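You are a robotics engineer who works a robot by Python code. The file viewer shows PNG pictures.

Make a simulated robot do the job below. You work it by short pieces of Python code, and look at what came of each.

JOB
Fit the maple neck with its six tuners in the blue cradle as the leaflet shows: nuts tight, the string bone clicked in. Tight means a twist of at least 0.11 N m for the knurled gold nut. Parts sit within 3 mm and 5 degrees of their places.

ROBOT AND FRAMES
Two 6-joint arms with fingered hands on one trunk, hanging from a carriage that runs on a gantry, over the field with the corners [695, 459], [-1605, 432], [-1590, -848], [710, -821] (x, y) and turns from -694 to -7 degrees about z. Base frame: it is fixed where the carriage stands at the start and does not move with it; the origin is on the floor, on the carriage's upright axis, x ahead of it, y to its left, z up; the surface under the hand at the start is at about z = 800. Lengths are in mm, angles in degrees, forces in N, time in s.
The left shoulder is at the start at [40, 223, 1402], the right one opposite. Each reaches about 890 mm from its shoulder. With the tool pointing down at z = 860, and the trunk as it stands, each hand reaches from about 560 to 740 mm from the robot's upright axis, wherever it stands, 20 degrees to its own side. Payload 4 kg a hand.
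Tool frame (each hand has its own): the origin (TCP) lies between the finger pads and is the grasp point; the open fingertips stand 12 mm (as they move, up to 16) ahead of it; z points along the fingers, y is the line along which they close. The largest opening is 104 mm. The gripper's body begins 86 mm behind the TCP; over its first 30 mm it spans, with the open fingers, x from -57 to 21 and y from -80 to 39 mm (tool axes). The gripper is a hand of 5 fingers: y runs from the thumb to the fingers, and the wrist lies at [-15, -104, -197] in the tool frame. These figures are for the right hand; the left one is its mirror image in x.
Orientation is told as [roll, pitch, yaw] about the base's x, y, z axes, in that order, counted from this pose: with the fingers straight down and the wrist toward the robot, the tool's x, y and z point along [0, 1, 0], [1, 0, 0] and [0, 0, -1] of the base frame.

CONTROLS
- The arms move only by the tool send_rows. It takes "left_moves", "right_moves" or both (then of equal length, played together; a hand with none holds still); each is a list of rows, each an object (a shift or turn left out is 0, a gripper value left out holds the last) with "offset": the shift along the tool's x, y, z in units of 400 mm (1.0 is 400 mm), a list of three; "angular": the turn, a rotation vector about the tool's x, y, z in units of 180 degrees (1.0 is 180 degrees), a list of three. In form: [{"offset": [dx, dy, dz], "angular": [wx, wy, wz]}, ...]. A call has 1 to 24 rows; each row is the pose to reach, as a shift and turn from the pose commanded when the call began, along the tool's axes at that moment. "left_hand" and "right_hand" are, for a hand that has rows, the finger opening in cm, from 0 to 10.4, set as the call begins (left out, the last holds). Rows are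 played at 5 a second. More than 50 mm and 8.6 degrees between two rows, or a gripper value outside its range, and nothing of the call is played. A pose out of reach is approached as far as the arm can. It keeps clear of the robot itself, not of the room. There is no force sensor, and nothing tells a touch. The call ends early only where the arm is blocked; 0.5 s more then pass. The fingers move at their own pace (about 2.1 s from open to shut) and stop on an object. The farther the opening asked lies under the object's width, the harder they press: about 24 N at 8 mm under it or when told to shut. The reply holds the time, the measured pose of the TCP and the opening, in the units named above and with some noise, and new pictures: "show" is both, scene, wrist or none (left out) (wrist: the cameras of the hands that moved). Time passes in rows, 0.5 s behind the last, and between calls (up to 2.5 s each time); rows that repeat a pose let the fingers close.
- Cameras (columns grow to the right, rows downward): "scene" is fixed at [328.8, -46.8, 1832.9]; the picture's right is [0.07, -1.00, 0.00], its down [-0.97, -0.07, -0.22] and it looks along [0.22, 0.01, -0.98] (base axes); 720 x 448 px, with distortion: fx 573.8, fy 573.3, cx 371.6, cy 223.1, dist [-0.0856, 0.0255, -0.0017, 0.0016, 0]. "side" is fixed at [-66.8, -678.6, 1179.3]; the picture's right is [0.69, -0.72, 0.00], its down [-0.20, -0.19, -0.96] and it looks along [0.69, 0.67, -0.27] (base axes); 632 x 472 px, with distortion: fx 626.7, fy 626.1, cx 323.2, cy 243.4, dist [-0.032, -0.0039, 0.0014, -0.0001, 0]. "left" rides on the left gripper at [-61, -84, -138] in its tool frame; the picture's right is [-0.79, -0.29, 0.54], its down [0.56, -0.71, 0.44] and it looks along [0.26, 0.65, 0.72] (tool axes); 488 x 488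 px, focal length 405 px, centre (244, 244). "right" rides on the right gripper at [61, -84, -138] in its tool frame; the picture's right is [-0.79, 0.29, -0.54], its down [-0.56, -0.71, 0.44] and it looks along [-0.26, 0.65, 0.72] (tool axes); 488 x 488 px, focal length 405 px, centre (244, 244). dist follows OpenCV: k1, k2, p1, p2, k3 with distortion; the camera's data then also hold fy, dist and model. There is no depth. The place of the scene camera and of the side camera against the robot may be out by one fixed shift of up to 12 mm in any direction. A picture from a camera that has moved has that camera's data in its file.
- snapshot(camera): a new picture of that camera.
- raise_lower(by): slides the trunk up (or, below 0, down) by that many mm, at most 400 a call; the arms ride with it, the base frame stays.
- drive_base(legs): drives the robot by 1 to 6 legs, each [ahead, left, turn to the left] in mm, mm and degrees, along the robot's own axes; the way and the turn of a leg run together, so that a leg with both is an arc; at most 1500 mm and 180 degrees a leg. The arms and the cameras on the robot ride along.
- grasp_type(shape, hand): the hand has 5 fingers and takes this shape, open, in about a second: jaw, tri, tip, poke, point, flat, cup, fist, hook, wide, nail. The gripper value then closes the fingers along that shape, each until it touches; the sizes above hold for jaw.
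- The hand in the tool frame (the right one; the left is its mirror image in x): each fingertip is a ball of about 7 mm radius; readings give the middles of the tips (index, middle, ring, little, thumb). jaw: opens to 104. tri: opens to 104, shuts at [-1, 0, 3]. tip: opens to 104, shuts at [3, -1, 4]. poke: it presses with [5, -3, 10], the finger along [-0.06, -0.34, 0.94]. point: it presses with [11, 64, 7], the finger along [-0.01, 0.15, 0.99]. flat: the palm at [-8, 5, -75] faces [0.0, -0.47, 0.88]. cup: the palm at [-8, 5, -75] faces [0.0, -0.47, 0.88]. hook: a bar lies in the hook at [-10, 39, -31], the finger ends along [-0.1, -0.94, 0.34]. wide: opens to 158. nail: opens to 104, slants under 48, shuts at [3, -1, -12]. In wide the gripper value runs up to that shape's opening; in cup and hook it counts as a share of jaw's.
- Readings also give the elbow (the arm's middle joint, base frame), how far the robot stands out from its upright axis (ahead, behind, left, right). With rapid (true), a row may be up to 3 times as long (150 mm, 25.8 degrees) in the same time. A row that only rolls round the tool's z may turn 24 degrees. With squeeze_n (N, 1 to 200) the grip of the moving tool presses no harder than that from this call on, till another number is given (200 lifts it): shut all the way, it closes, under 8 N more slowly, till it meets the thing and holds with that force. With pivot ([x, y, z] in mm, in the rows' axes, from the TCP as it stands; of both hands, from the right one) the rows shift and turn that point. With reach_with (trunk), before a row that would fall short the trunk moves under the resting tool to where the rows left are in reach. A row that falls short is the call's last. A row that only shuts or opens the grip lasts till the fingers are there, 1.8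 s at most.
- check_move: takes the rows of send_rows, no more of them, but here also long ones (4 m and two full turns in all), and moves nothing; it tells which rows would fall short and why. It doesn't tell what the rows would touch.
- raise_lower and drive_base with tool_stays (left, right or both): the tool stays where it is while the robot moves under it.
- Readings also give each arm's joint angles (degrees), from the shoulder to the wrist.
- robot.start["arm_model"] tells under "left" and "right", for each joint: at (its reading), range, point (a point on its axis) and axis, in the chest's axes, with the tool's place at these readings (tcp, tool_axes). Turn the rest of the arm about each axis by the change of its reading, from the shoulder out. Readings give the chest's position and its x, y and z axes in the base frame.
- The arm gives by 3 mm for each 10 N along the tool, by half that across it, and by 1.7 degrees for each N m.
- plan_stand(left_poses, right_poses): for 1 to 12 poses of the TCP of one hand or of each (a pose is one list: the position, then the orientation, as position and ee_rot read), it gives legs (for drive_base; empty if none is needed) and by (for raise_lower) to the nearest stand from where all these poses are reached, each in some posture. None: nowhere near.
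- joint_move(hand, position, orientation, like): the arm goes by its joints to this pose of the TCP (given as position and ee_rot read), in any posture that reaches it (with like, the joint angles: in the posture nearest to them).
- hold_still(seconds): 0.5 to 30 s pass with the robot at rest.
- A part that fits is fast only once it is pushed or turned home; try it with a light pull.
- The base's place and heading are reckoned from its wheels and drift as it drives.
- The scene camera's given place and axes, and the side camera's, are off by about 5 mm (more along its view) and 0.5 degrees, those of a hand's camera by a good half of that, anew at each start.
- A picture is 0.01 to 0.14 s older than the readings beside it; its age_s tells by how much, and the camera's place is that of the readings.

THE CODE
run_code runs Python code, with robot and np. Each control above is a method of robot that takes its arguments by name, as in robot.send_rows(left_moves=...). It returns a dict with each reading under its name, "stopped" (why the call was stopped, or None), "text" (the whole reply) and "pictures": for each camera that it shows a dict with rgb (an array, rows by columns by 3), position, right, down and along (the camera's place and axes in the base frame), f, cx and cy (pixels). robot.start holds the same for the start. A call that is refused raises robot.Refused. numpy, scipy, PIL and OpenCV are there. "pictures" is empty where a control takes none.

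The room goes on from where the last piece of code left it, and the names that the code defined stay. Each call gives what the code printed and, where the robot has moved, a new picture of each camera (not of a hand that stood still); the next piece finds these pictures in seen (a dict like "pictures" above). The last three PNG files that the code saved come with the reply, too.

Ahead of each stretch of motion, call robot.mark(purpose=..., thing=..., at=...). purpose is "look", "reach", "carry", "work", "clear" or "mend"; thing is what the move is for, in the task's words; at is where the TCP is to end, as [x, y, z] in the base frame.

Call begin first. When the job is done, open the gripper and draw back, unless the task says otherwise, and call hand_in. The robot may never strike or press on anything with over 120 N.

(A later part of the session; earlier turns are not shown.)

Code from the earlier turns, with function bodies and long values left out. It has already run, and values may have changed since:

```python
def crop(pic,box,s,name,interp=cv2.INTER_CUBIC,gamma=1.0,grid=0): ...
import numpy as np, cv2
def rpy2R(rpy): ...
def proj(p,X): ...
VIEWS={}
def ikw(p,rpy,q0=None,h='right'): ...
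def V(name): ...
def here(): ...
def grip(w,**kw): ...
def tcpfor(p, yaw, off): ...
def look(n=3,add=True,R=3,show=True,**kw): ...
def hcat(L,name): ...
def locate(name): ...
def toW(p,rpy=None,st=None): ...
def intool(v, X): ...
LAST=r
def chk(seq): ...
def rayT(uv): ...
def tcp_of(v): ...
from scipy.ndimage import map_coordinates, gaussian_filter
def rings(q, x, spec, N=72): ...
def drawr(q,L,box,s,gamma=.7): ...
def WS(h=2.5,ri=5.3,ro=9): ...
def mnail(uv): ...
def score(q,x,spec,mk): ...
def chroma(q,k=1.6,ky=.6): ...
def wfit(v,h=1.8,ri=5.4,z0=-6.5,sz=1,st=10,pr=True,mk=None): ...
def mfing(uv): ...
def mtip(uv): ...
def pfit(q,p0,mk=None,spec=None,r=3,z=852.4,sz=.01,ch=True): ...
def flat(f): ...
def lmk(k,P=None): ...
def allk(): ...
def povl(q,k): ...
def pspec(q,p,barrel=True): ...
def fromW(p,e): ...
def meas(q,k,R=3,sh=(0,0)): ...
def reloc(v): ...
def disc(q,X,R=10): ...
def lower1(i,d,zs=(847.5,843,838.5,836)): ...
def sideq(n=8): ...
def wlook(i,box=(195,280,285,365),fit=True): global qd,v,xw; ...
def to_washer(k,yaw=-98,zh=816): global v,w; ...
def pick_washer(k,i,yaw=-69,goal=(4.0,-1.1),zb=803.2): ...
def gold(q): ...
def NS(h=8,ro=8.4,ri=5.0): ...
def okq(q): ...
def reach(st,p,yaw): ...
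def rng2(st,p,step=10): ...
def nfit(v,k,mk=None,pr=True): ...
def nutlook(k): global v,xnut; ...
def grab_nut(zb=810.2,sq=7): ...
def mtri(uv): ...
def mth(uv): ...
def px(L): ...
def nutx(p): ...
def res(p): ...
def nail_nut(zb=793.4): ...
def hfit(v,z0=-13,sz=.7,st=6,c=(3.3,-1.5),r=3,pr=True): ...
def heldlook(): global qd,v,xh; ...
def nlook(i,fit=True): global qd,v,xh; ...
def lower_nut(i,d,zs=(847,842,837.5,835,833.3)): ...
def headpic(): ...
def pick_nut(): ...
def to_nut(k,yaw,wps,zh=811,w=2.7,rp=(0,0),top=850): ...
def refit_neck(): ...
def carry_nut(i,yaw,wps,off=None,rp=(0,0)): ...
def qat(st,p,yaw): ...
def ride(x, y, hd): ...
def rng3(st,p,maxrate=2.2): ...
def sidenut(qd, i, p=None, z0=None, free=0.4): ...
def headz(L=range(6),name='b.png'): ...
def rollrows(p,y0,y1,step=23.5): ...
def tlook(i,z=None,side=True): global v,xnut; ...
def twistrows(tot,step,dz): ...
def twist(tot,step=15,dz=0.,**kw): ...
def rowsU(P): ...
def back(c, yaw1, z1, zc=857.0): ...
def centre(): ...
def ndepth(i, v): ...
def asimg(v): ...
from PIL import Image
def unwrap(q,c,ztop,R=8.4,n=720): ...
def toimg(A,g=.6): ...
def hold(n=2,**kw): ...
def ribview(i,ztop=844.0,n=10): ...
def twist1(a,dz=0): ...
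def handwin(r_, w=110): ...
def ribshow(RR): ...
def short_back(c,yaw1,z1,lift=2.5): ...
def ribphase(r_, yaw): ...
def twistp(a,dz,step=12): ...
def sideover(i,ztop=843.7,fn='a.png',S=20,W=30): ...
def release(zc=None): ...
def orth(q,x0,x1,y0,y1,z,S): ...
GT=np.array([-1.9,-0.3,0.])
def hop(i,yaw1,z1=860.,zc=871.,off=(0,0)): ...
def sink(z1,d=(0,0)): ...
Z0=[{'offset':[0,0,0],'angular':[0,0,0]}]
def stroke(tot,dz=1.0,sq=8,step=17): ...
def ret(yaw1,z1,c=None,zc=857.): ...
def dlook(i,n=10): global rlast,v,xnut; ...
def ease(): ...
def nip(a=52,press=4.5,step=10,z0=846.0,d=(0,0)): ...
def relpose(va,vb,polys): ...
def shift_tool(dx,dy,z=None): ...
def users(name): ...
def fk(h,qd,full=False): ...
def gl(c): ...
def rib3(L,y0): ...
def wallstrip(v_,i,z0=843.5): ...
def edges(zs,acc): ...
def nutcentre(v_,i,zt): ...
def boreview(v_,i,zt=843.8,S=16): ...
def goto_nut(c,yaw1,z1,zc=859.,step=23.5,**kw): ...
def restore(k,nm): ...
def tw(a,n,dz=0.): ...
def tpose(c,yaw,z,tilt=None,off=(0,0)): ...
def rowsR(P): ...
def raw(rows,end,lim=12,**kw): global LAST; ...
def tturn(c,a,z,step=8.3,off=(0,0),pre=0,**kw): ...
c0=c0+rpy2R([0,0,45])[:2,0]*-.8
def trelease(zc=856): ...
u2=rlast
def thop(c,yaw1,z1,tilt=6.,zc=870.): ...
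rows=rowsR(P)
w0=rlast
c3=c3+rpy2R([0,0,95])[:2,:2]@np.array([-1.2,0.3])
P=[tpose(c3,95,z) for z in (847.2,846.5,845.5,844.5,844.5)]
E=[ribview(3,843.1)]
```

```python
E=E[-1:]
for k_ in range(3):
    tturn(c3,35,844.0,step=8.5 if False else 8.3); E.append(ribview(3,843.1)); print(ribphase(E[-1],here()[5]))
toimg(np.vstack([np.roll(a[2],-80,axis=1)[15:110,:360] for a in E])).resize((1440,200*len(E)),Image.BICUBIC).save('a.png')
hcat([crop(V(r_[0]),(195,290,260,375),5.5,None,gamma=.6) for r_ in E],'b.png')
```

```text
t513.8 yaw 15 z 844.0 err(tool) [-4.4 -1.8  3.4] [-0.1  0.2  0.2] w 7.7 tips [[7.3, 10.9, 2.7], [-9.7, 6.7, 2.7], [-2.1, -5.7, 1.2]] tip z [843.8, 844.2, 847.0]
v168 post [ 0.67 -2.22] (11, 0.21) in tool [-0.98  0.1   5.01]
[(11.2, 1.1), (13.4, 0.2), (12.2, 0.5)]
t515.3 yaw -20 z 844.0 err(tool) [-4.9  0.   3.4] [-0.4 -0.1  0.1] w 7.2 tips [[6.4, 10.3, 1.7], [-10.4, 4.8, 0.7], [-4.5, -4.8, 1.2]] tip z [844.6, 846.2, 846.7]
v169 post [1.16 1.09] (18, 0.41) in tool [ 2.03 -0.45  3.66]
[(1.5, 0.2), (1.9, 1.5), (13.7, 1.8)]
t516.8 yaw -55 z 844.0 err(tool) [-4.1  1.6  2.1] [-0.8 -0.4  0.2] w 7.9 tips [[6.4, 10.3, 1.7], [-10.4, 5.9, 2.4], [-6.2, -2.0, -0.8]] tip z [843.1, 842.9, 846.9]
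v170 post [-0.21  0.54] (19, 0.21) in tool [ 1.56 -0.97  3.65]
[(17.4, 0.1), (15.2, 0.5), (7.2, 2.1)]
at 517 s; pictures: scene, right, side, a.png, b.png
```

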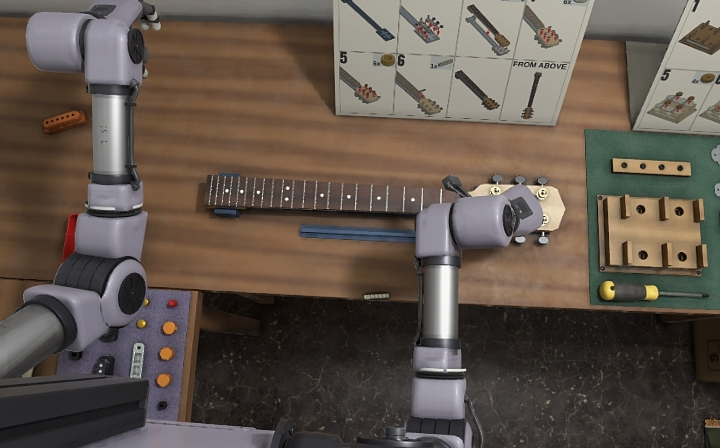

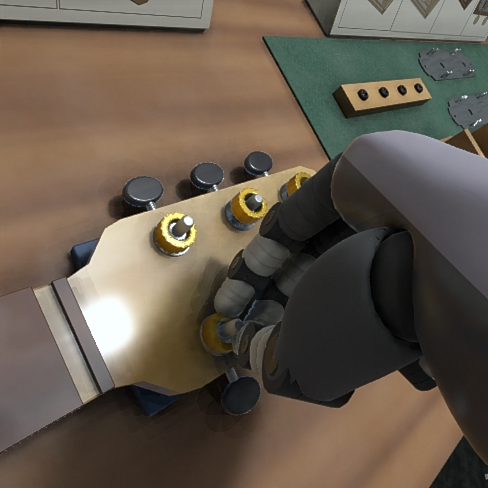

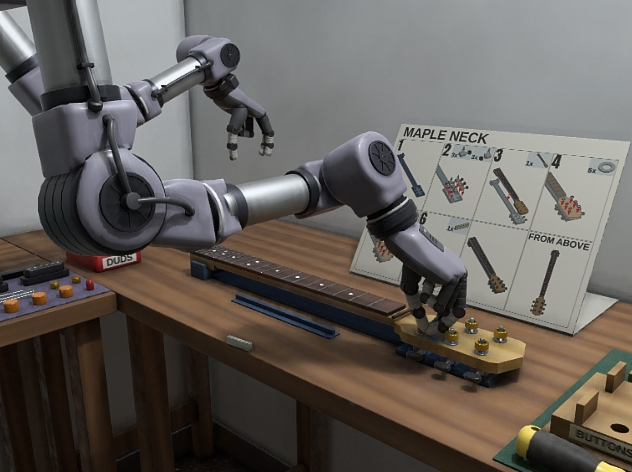

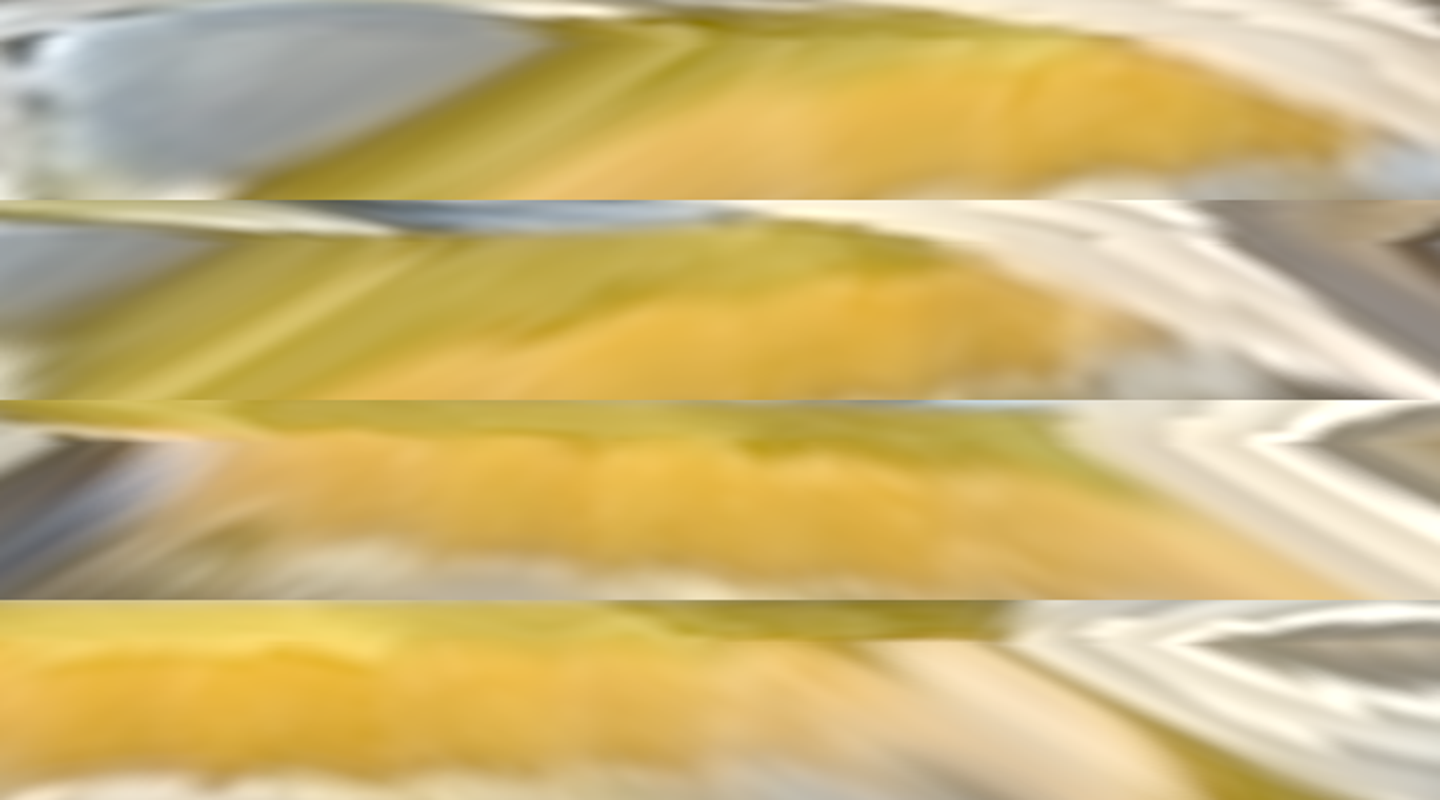

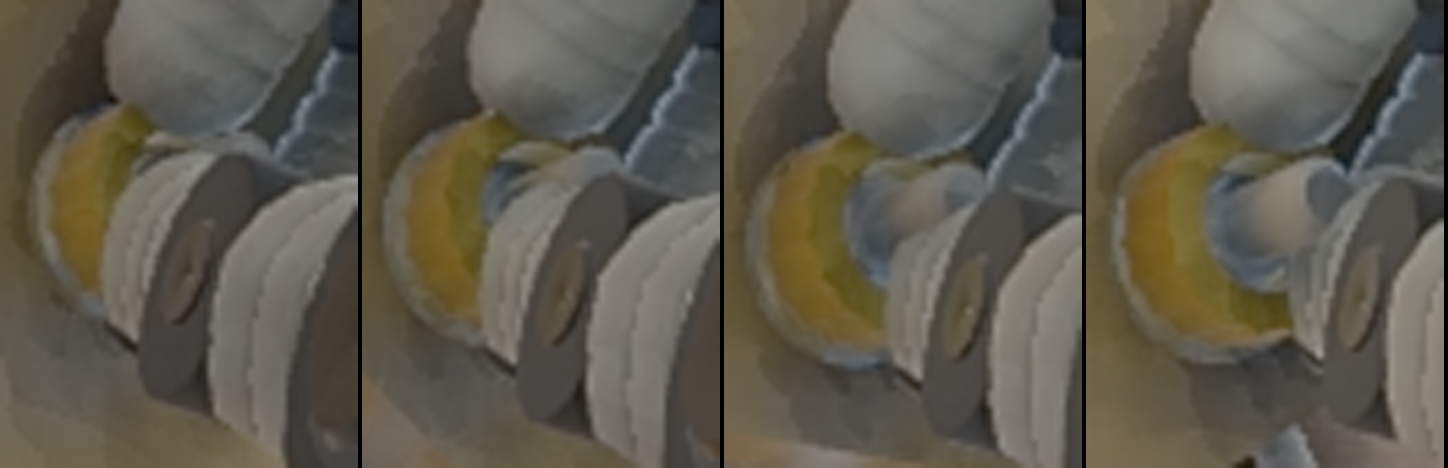

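```python
def footfit(v_,i,zt=843.1,x0=None):
    # the nut's middle from its foot and its near top edge, on the side that the fingers leave free
    q=V(v_); im=np.asarray(q['rgb']).astype(np.float32); s=im.sum(2)+1; sat=(im[...,0]-im[...,2])/s; hue=(im[...,0]-im[...,1])/s
    X=lmk('q%d'%i)[:2] if x0 is None else x0; d=q['position'][:2]-X; a0=np.arctan2(d[1],d[0]); th=a0+np.radians(np.arange(-62,25,2.)); U_=np.c_[np.cos(th),np.sin(th)]
    def smp(A,c,r,z): u=proj(q,np.c_[c+r*U_,np.full(len(th),z)]); return map_coordinates(A,[u[:,1],u[:,0]],order=1)
    def sc(c): return np.clip(smp(sat,c,8.3,zt-7.2)-smp(sat,c,9.2,zt-8),-.02,.12).mean()+2*np.clip(smp(hue,c,8.3,zt-1.6)-smp(hue,c,7.6,zt),-.01,.05).mean()
    best=max(((sc(X+[dx,dy]),dx,dy) for dx in np.arange(-4,4.1,.4) for dy in np.arange(-4,4.1,.4))); c=X+best[1:]
    best=max(((sc(c+[dx,dy]),dx,dy) for dx in np.arange(-.4,.41,.1) for dy in np.arange(-.4,.41,.1))); c=c+best[1:]
    return c,best[0]
def ribs2(v_,i,zt=843.1):
    c,s_=footfit(v_,i,zt); U=unwrap(V(v_),c,zt); y=VIEWS[v_]['cmd'][5]; ph=ribphase((v_,c,U),y); print(v_,round(y),'nut',np.round(c-lmk('q%d'%i)[:2],1),'score',round(s_,3),'in tool',np.round(intool(v_,np.r_[c,zt]),1),ph); return v_,c,U
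F=[ribs2(v_,3) for v_ in ['v%d'%k_ for k_ in range(163,171)]]
toimg(np.vstack([np.roll(a[2],-40,axis=1)[15:110,:480] for a in F])).resize((1440,130*len(F)),Image.BICUBIC).save('a.png')
F0=[ribs2(v_,0) for v_ in ['v%d'%k_ for k_ in (145,146,147,148,149,151,152,153,154,155,156,157,158,159,160,161,162)]]
```

```text
v163 95 nut [0.1 0.5] score 0.191 in tool [-3.  -0.3  4.7] [(3.2, 2.4), (11.5, 1.1), (1.1, 1.8)]
v164 95 nut [0.3 0.4] score 0.141 in tool [-0.2  2.   3.6] [(16.9, 0.4), (8.1, 2.6), (17.8, 1.6)]
v165 80 nut [0.9 0.8] score 0.187 in tool [-1.   1.7  4.1] [(14.8, 1.4), (19.6, 0.7), (13.1, 2.3)]
v166 65 nut [1.  0.6] score 0.186 in tool [0.  1.1 3.7] [(11.5, 0.8), (4.1, 1.3), (17.6, 3.1)]
v167 50 nut [1. 0.] score 0.203 in tool [1.2 1.7 4.7] [(16.1, 0.9), (1.6, 1.0), (13.7, 2.7)]
v168 15 nut [ 0.9 -0.1] score 0.218 in tool [1.  0.9 4.9] [(13.2, 0.6), (17.4, 1.3), (8.2, 2.2)]
v169 -20 nut [0.2 0.6] score 0.209 in tool [ 1.2 -1.2  3.7] [(3.9, 0.4), (15.3, 1.7), (7.5, 2.3)]
v170 -55 nut [-0.3  0.7] score 0.219 in tool [ 1.6 -1.2  3.7] [(17.8, 0.2), (13.9, 0.5), (6.2, 2.0)]
v145 105 nut [0.4 0.6] score 0.188 in tool [-2.3  1.5  3.2] [(0.7, 3.4), (7.5, 0.8), (17.0, 1.7)]
v146 -90 nut [-2.1 -0.2] score 0.218 in tool [-5.9 -2.1  4.2] [(2.5, 0.5), (16.7, 2.3), (9.5, 3.8)]
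v147 -102 nut [-1.9 -1.1] score 0.212 in tool [-7.3 -2.6  5.3] [(8.8, 0.2), (9.9, 1.4), (2.2, 2.9)]
v148 -114 nut [-1.2  0.6] score 0.206 in tool [-7.6 -2.8  3.6] [(12.8, 0.2), (5.5, 2.4), (18.2, 3.9)]
v149 -114 nut [-0.2 -0.5] score 0.173 in tool [-1.8  0.6 12.2] [(9.6, 2.1), (9.7, 3.2), (5.8, 4.2)]
v151 40 nut [0.7 0.4] score 0.185 in tool [-2.   0.4  2.5] [(10.1, 2.9), (15.8, 0.6), (6.4, 2.2)]
v152 40 nut [ 1.1 -0.2] score 0.101 in tool [-1.6  2.1  2.7] [(11.9, 0.7), (14.3, 3.0), (10.5, 1.7)]
v153 28 nut [ 0.4 -0.4] score 0.19 in tool [ 0.7 -1.5  6.3] [(9.0, 0.9), (15.2, 1.8), (6.2, 2.0)]
v154 16 nut [ 0.  -0.5] score 0.202 in tool [ 0.8 -2.2  5.8] [(13.8, 1.6), (14.7, 1.5), (5.2, 2.1)]
v155 4 nut [-0.1  0.1] score 0.213 in tool [ 1.1 -2.7  5.7] [(15.8, 1.6), (15.8, 1.0), (5.4, 0.8)]
v156 -8 nut [ 1.1 -0.5] score 0.218 in tool [-0.9 -2.6  8.1] [(16.5, 1.5), (14.3, 1.7), (3.9, 2.1)]
v157 45 nut [0.8 0.1] score 0.192 in tool [-1.8  1.   4.5] [(11.9, 3.0), (2.1, 0.4), (9.8, 1.6)]
v158 45 nut [ 0.7 -0.5] score 0.157 in tool [-0.7 -0.4  4.2] [(0.2, 2.5), (15.7, 2.5), (5.3, 2.0)]
v159 12 nut [ 0.2 -0.1] score 0.198 in tool [-0.1 -1.8  4.5] [(16.6, 0.7), (18.2, 1.3), (7.0, 2.4)]
v160 -21 nut [-0.1 -0.2] score 0.183 in tool [-1.1 -1.5  4.1] [(15.1, 2.0), (18.9, 3.0), (5.6, 2.7)]
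v161 -54 nut [-0.7 -2.2] score 0.151 in tool [-1.4 -2.   5.5] [(18.3, 1.9), (0.4, 3.2), (4.3, 3.7)]
v162 -54 nut [-0.1 -0.2] score 0.216 in tool [-1.9  0.8  9.8] [(10.5, 1.4), (19.8, 0.6), (6.3, 2.9)]
at 517 s; pictures: a.png
```

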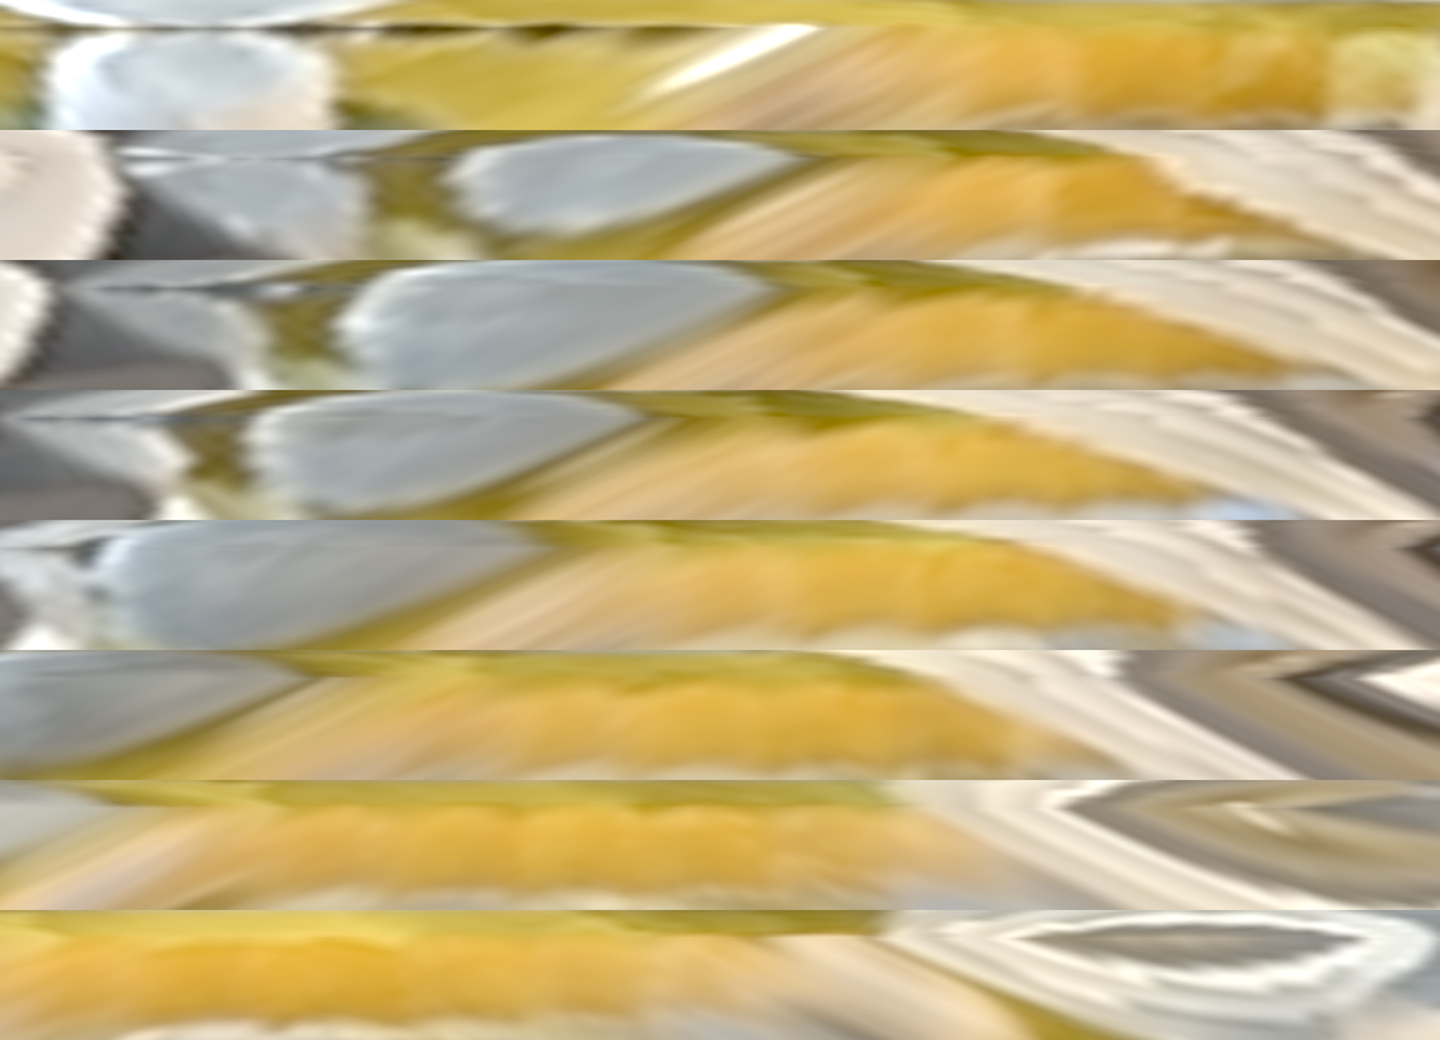

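```python
robot.mark(purpose='clear',thing='gold nut on post 3',at=[571,-250,856])
trelease(); dlook(3,14); w1=rlast; ribs2(w1[0],3); refit_neck()
g=here(); c1=lmk('q1')[:2]+[.2,-.3]
for y_ in (55,-130,-135,-140): print(y_,chk([np.r_[tcpfor(np.r_[c1,0],y_,GT)[:2],846.5,0,0,y_]])[:60] if abs(y_-g[5])<175 else '')
```

```text
t518.6 yaw -55 z 856.0 err(tool) [-1.   1.2 -1.8] [-0.2  0.1  0.2] w 20.9 tips [[6.9, 19.0, 4.9], [-10.5, 17.7, 3.8], [0.2, -18.5, 3.4]] tip z [847.2, 848.5, 852.7]
post [-0.24  0.56] (22, 0.24) nut top 843.1
v171 in tool [-3.06  2.37 11.4 ] cmd frame [-4.   3.6 13.2] ribs [(9.3, 1.3), (2.7, 0.7), (6.7, 2.4)]
v171 -55 nut [-0.3  0.7] score 0.215 in tool [-3.   2.2 11.4] [(8.5, 1.2), (2.3, 0.7), (6.0, 2.4)]
e0 [ 0.  -0.8] e1 [-0.1 -0.6] e2 [-0.2 -0.7] e3 [-0.  -0.4] e4 [-0.2 -0.4] e5 [-0.  -0.6] e6 [ 0.  -0.6] e7 [-0.1 -0.3] e8 [ 0.1 -0.7] 
55 every row is in reach
-130 every row is in reach
-135 every row is in reach
-140 every row is in reach
at 519 s; pictures: scene, right, side, a.png
```

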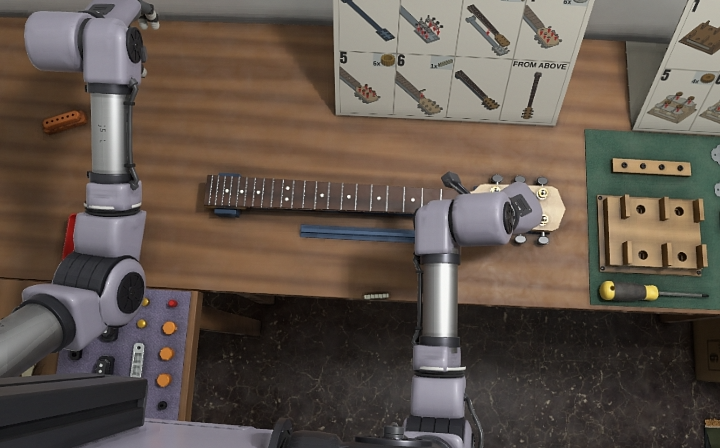

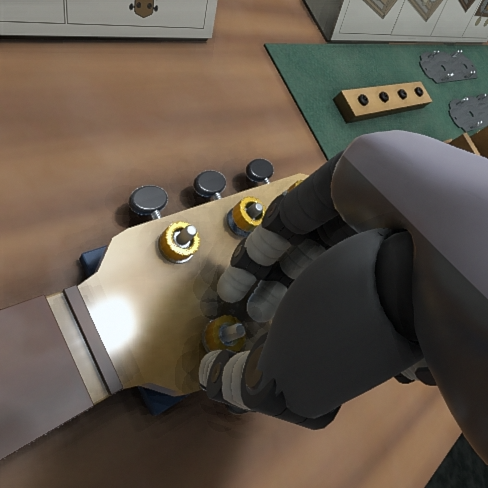

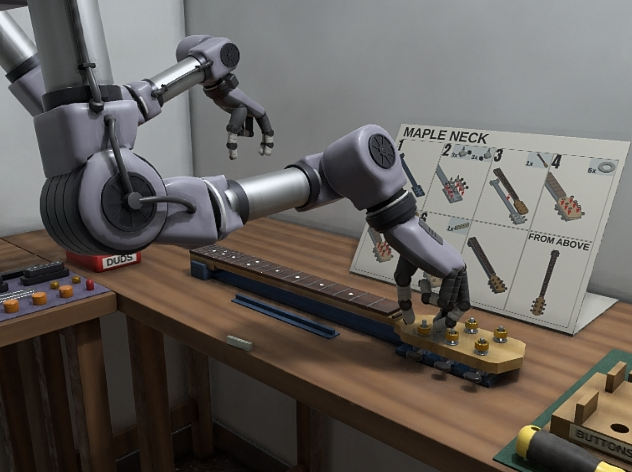

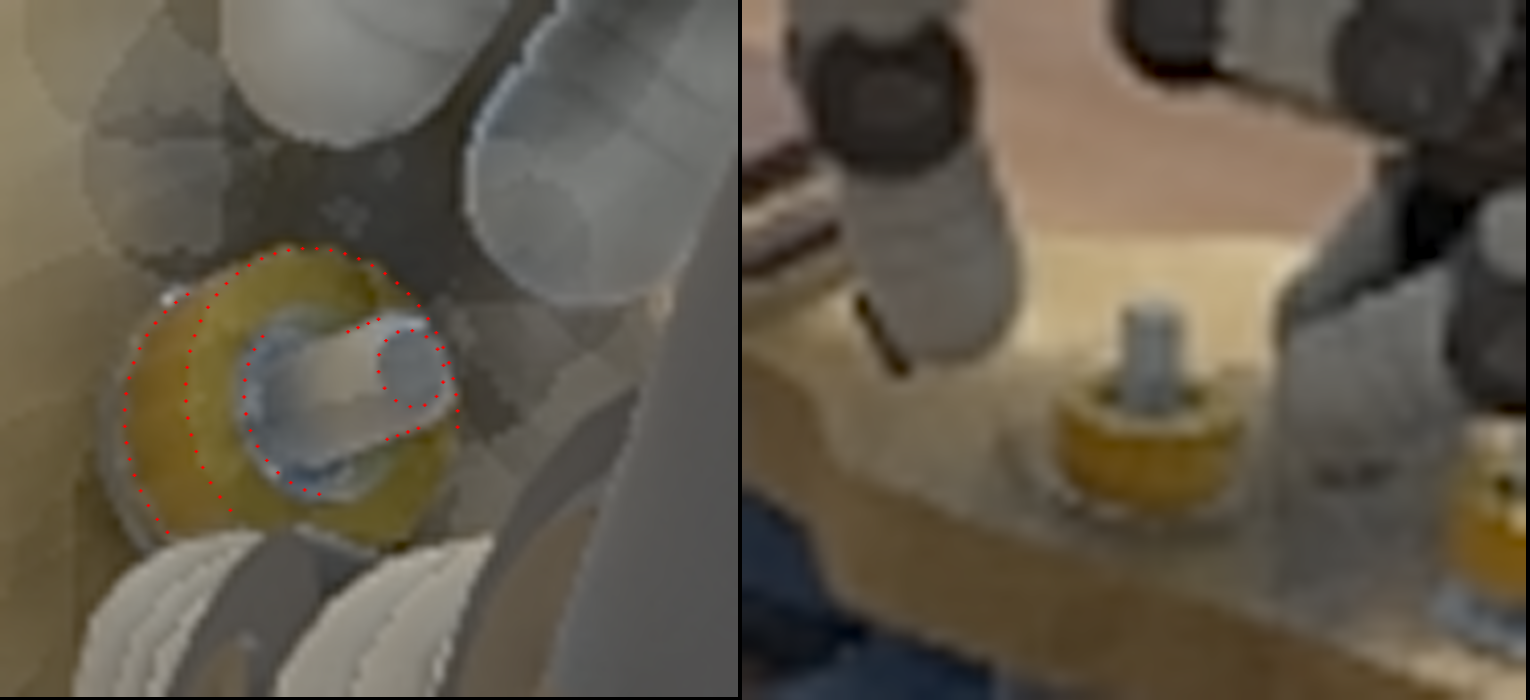

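```python
P=thop(c1,55,860.,tilt=0.)[:-2]; P.append(np.r_[tcpfor(np.r_[c1,0],55,GT)[:2],860,0,0,55]); rows=rowsR(P); print(robot.check_move(right_moves=rows)['text'][:60])
robot.mark(purpose='reach',thing='gold nut on post 1',at=[float(P[-1][0]),float(P[-1][1]),848.5])
raw(rows,P[-1]); tlook(1)
for tot in (195,200,205,210):
    print(tot,robot.check_move(right_moves=twistrows(tot,16,13.),pivot=[float(GT[0]),float(GT[1]),0])['text'][:150].replace('\n',' '))
```

```text
every row is in reach
right fingertips at the last pose, as 
t520.8 yaw 55 z 860.0 err(tool) [ 0.2 -1.4 -1.3] [-0.1  0.1  0.2] w 20.9 tips [[6.9, 19.0, 4.9], [-10.5, 17.7, 3.8], [0.2, -18.5, 3.4]] tip z [853.8, 854.9, 855.3]
v172 ['q0', 'q3', 'q4', 'q5', 'e8'] nut-post [-0.27  0.96] (25, 0.31) in tool [-1.23  0.2   8.98] tcp-cmd [-0.23  0.41 -3.42]
195 every row is in reach right fingertips at the last pose, as now bent (base frame): [[612.0, -311.0, 842.0], [602.0, -298.0, 842.0], [611.0, -269.0, 90
200 every row is in reach right fingertips at the last pose, as now bent (base frame): [[610.0, -310.0, 842.0], [602.0, -296.0, 842.0], [613.0, -268.0, 90
205 every row is in reach right fingertips at the last pose, as now bent (base frame): [[609.0, -309.0, 842.0], [601.0, -294.0, 842.0], [615.0, -268.0, 90
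210 every row is in reach right fingertips at the last pose, as now bent (base frame): [[607.0, -308.0, 842.0], [601.0, -292.0, 842.0], [617.0, -267.0, 90
at 521 s; pictures: scene, right, side, a.png
```

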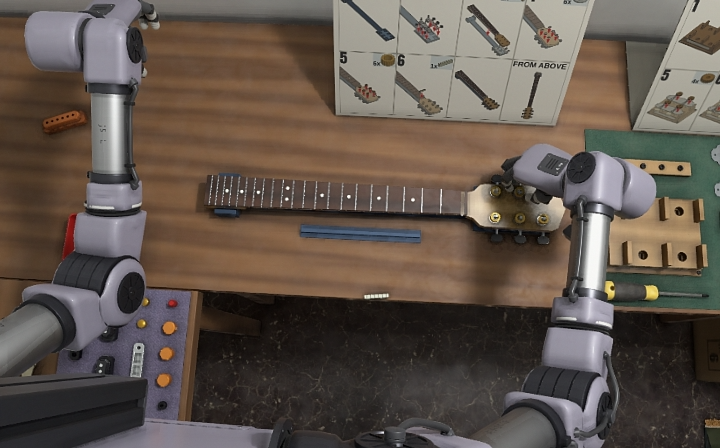

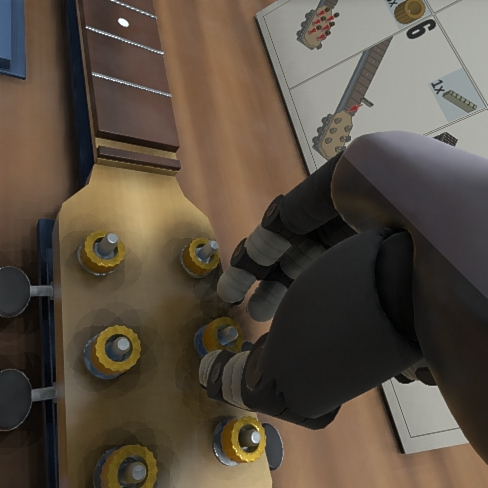

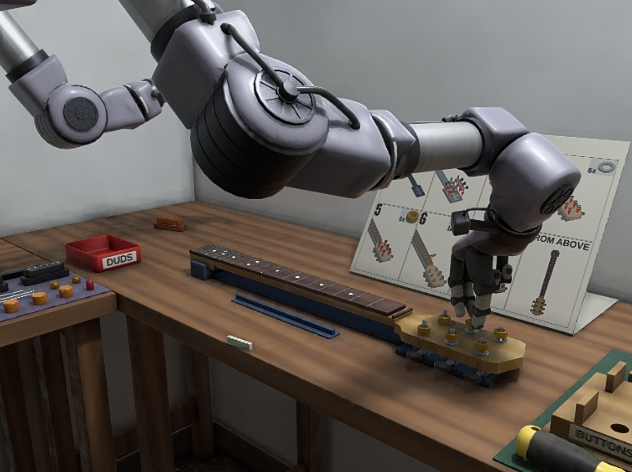

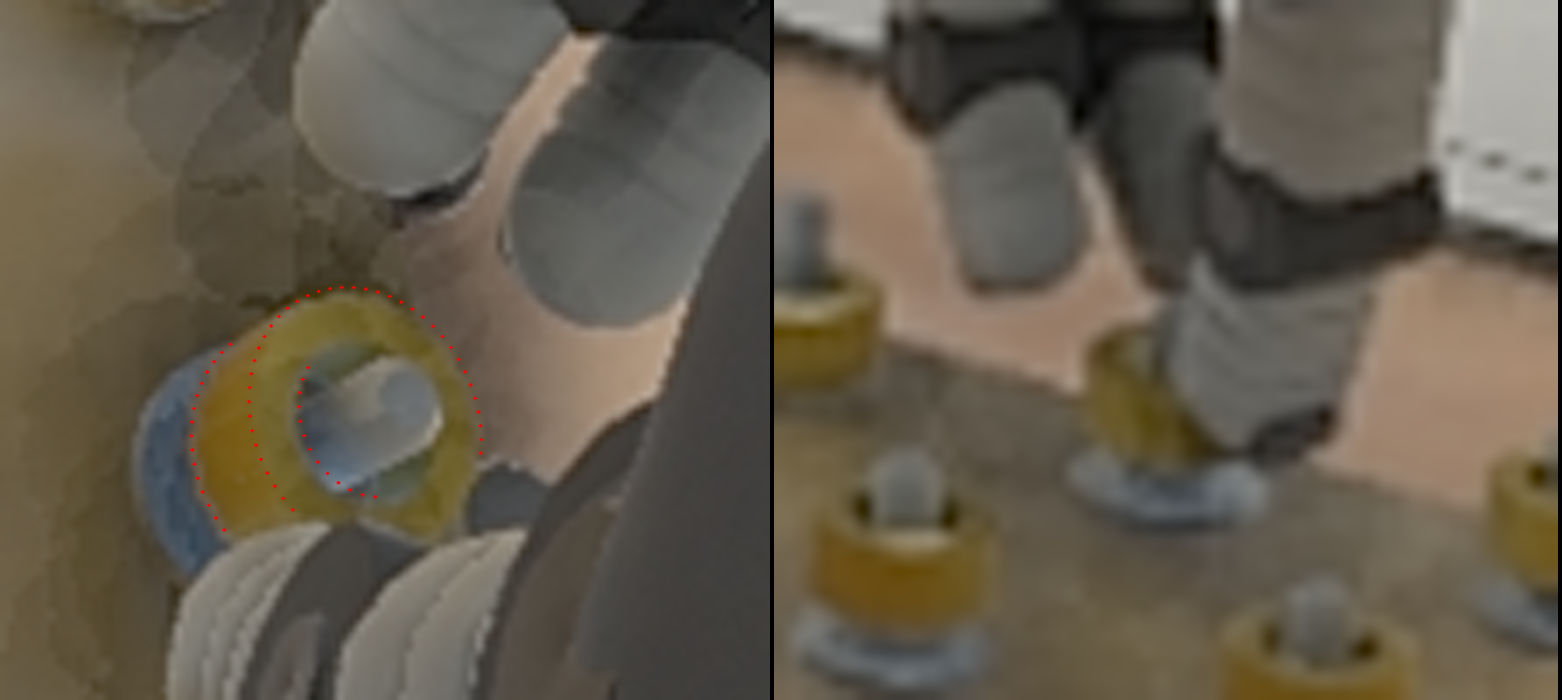

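```python
for i_ in (1,2,4,5):
    out=[]; q0=np.array(LAST['right_joint angles'],float)
    for y_ in range(50,-185,-5):
        q0,ok=ikw(np.r_[tcpfor(lmk('q%d'%i_),y_,GT)[:2],846.5],[0,0,y_],q0=q0) if ikw.__code__.co_varnames[0]!='h' else ikw('right',np.r_[tcpfor(lmk('q%d'%i_),y_,GT)[:2],846.5],[0,0,y_],q0=q0)
        if y_ in (-130,-140,-150,-160,-170,-180): out.append((y_,ok,np.round(q0[[3,4,5,6]]).tolist()))
    print(i_,out)
for tot in (215,220,225,235):
    print(tot,robot.check_move(right_moves=twistrows(tot,16,13.),pivot=[float(GT[0]),float(GT[1]),0])['text'][:200].replace('\n',' '))
```

```text
1 [(-130, True, [57.0, -22.0, -103.0, 124.0]), (-140, True, [52.0, -18.0, -106.0, 133.0]), (-150, True, [47.0, -13.0, -108.0, 142.0]), (-160, True, [41.0, -8.0, -109.0, 150.0]), (-170, True, [35.0, -3.0, -109.0, 159.0]), (-180, True, [29.0, 3.0, -108.0, 167.0])]
2 [(-130, True, [53.0, -19.0, -100.0, 122.0]), (-140, True, [47.0, -16.0, -102.0, 131.0]), (-150, True, [40.0, -12.0, -103.0, 139.0]), (-160, True, [32.0, -8.0, -103.0, 148.0]), (-170, True, [18.0, -4.0, -100.0, 156.0]), (-180, np.False_, [7.0, -0.0, -96.0, 163.0])]
4 [(-130, True, [71.0, -20.0, -107.0, 123.0]), (-140, True, [67.0, -16.0, -111.0, 132.0]), (-150, True, [64.0, -11.0, -114.0, 141.0]), (-160, np.False_, [60.0, -5.0, -115.0, 150.0]), (-170, np.False_, [58.0, 1.0, -115.0, 160.0]), (-180, np.False_, [55.0, 8.0, -115.0, 170.0])]
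5 [(-130, True, [68.0, -16.0, -105.0, 122.0]), (-140, True, [64.0, -13.0, -108.0, 130.0]), (-150, True, [59.0, -8.0, -111.0, 139.0]), (-160, True, [55.0, -3.0, -113.0, 148.0]), (-170, True, [51.0, 2.0, -114.0, 157.0]), (-180, True, [47.0, 8.0, -115.0, 165.0])]
215 every row is in reach right fingertips at the last pose, as now bent (base frame): [[606.0, -307.0, 842.0], [601.0, -291.0, 842.0], [619.0, -267.0, 901.0], [616.0, -251.0, 908.0], [639.0, -287.0, 843.
220 every row is in reach right fingertips at the last pose, as now bent (base frame): [[605.0, -306.0, 842.0], [601.0, -289.0, 842.0], [622.0, -267.0, 901.0], [619.0, -251.0, 908.0], [640.0, -289.0, 843.
225 every row is in reach right fingertips at the last pose, as now bent (base frame): [[604.0, -304.0, 842.0], [602.0, -287.0, 842.0], [624.0, -267.0, 901.0], [623.0, -251.0, 908.0], [640.0, -291.0, 843.
235 every row is in reach right fingertips at the last pose, as now bent (base frame): [[602.0, -301.0, 842.0], [603.0, -284.0, 842.0], [628.0, -268.0, 901.0], [630.0, -252.0, 908.0], [640.0, -294.0, 843.
at 521 s; pictures: scene, side
```

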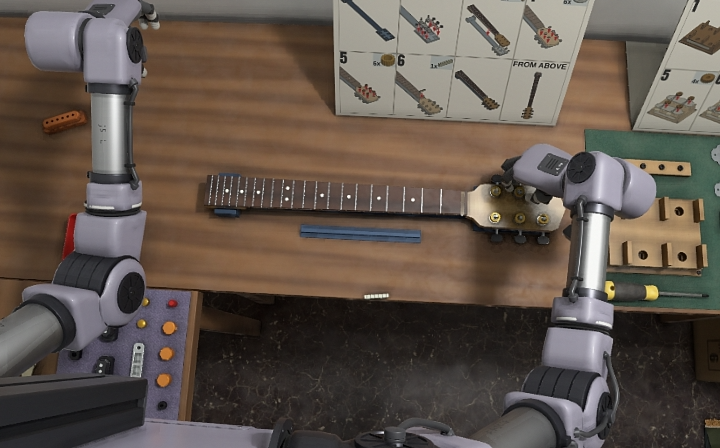

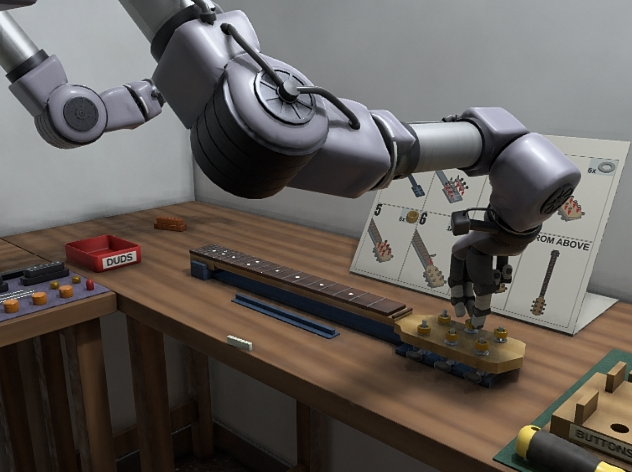

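```python
sink(849.5,d=rpy2R([0,0,55])[:2,:2]@np.array([.5,-.3]))
robot.mark(purpose='work',thing='gold nut on post 1',at=[618.5,-290.5,848.0])
def stroke(tot,dz=1.0,sq=8,step=17,w=0.5):
    g=here(); c=g[:3]+rpy2R(g[3:])@GT; end=np.r_[tcpfor(c,g[5]-tot,GT)-[0,0,dz],g[3:5],g[5]-tot]
    return raw(Z0*3+twistrows(tot,step,dz),end,pivot=[float(GT[0]),float(GT[1]),0],right_hand=w,squeeze_n=sq)
stroke(230,1.5); ret(55,850.0); dlook(1)
```

```text
t521.4 yaw 55 z 849.5 err(tool) [ 0.  -0.1 -1.5] [0.  0.1 0. ] w 20.9 tips [[6.9, 19.0, 4.9], [-10.5, 17.7, 3.8], [0.2, -18.5, 3.4]] tip z [843.1, 844.2, 844.6]
t526.2 yaw -175 z 848.0 err(tool) [-0.3  1.  -1.3] [ 0.  -0.1 -0.2] w 8.6 tips [[5.4, 10.0, 3.8], [-9.1, 12.8, 4.1], [-0.3, -12.3, 2.8]] tip z [842.9, 842.6, 843.9]
t530.8 yaw 55 z 850.0 err(tool) [-0.3 -0.1 -0. ] [-0.1  0.   0.2] w 21.8 tips [[7.3, 17.9, 3.4], [-10.7, 18.7, 3.7], [-0.8, -20.0, 3.2]] tip z [846.6, 846.3, 846.8]
post [-1.08  0.49] (16, 0.18) nut top 847.0
v173 in tool [-1.51 -1.75  0.49] cmd frame [-1.8 -1.8  0.5] ribs [(17.1, 3.0), (2.8, 0.9), (14.6, 4.9)]
at 531 s; pictures: scene, right, side, a.png
```

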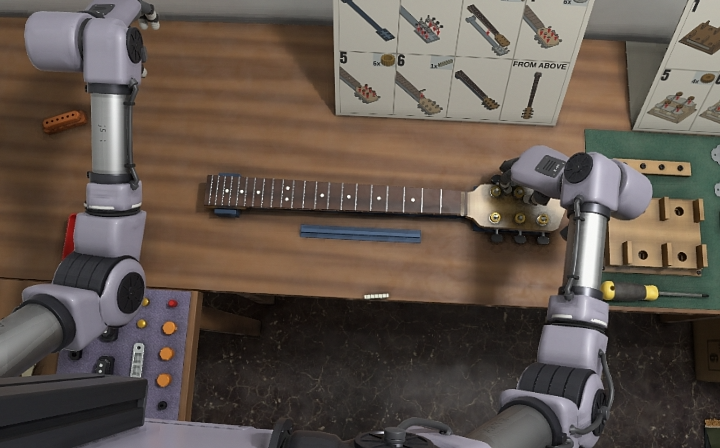

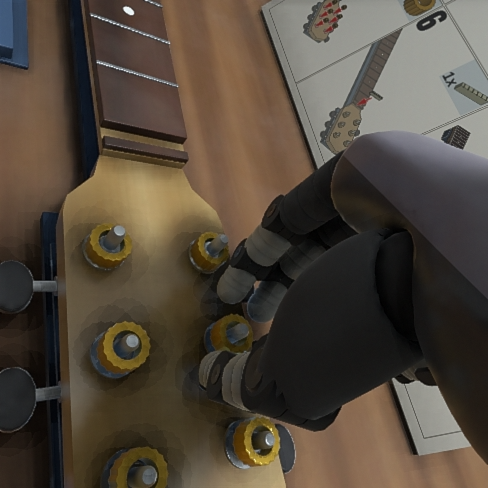

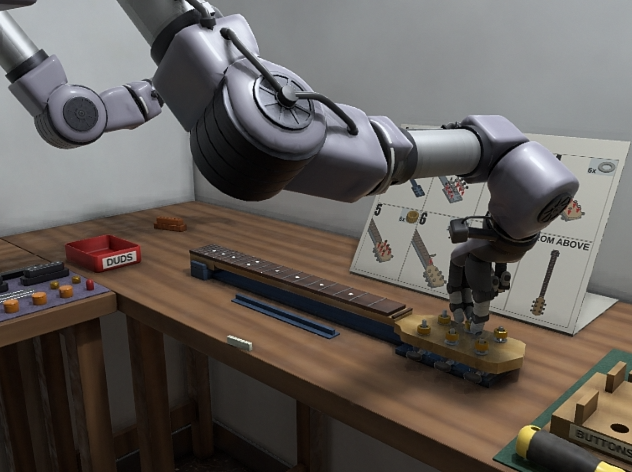

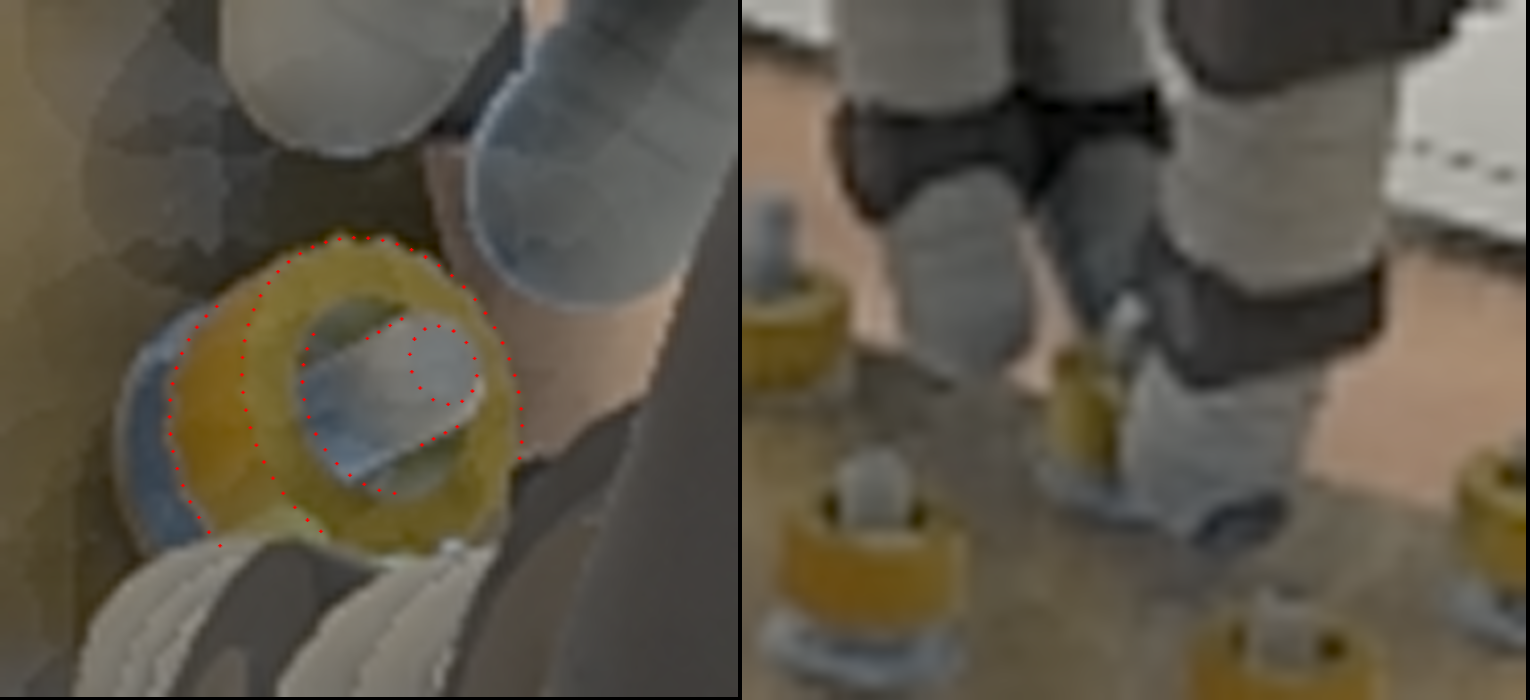

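```python
def zread(i,zt):
    v_=look(8,R=4,show=False,sig=(1.5,.1)); locate(v_); c,s_=footfit(v_,i,zt); qd=sideq(8); X=lmk('q%d'%i); u=proj(qd,X-[0,0,4])[0].astype(int)
    print(v_,'tcp cam',np.round(tcp_of(v_)[0],1),'read',np.round(toW(LAST['right_position']),1),'nut in tool',np.round(intool(v_,np.r_[c,zt]),1)); return v_,crop(qd,(u[0]-20,u[1]-25,u[0]+22,u[1]+25),11,None,gamma=.7)
e=shift_tool(0,-1.2,850.8); raw(rowsU([e]),e); grip(0.5,squeeze_n=12); hold(2); ZZ=[zread(1,846.8)]
for z_ in (846.8,843.8):
    g=here(); P=[np.r_[g[:2],zz,g[3:]] for zz in np.linspace(g[2],z_,3)[1:]]; raw(rowsU(P),P[-1]); ZZ.append(zread(1,846.8))
hcat([crop(V(a[0]),(195,290,270,375),6,None,gamma=.6) for a in ZZ],'a.png'); hcat([a[1] for a in ZZ],'b.png')
```

```text
t531.4 yaw 55 z 850.8 err(tool) [ 1.1  0.2 -1.6] [-0.1  0.   0. ] w 21.8 tips [[7.3, 17.9, 3.4], [-10.7, 18.7, 3.7], [-0.8, -20.0, 3.2]] tip z [845.8, 845.5, 846.0]
t533.5 rows1 cmd [ 617.35 -291.61  850.8     0.      0.     55.  ] err [-0.69  0.45 -1.7 ] [0. 0. 0.] w 10.4 tips [[5.7, 9.6, 4.1], [-9.4, 11.9, 3.4], [-0.6, -11.3, 3.2]] chest [172.3, 156.6, 1387.3] m 43.5
t534.0 yaw 55 z 850.8 err(tool) [ 0.8  0.1 -1.6] [0. 0. 0.] w 10.4 tips [[5.7, 9.6, 4.1], [-9.4, 11.9, 3.4], [-0.6, -11.3, 3.2]] tip z [845.1, 845.8, 846.0]
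v174 tcp cam [ 617.8 -290.   847. ] read [ 616.8 -291.1  849.2] nut in tool [-1.6  3.5  0.2]
t534.7 yaw 55 z 846.8 err(tool) [-0.9 -0.6  1.7] [-0.1 -0.1  0. ] w 10.5 tips [[5.7, 9.6, 4.1], [-9.4, 11.9, 3.4], [-0.6, -11.3, 3.2]] tip z [844.4, 845.1, 845.3]
v175 tcp cam [ 618.3 -290.3  845.9] read [ 617.7 -292.7  848.5] nut in tool [-1.6  2.5 -0.9]
t535.4 yaw 55 z 843.8 err(tool) [-1.4 -0.2  2.6] [-0.1 -0.1  0. ] w 11.0 tips [[5.7, 9.6, 4.1], [-10.2, 10.1, 2.1], [-0.6, -11.3, 3.2]] tip z [842.3, 844.3, 843.2]
v176 tcp cam [ 618.6 -290.4  844.7] read [ 618.3 -292.6  846.4] nut in tool [-1.4  2.4 -2.1]
at 535 s; pictures: scene, right, side, a.png, b.png
```

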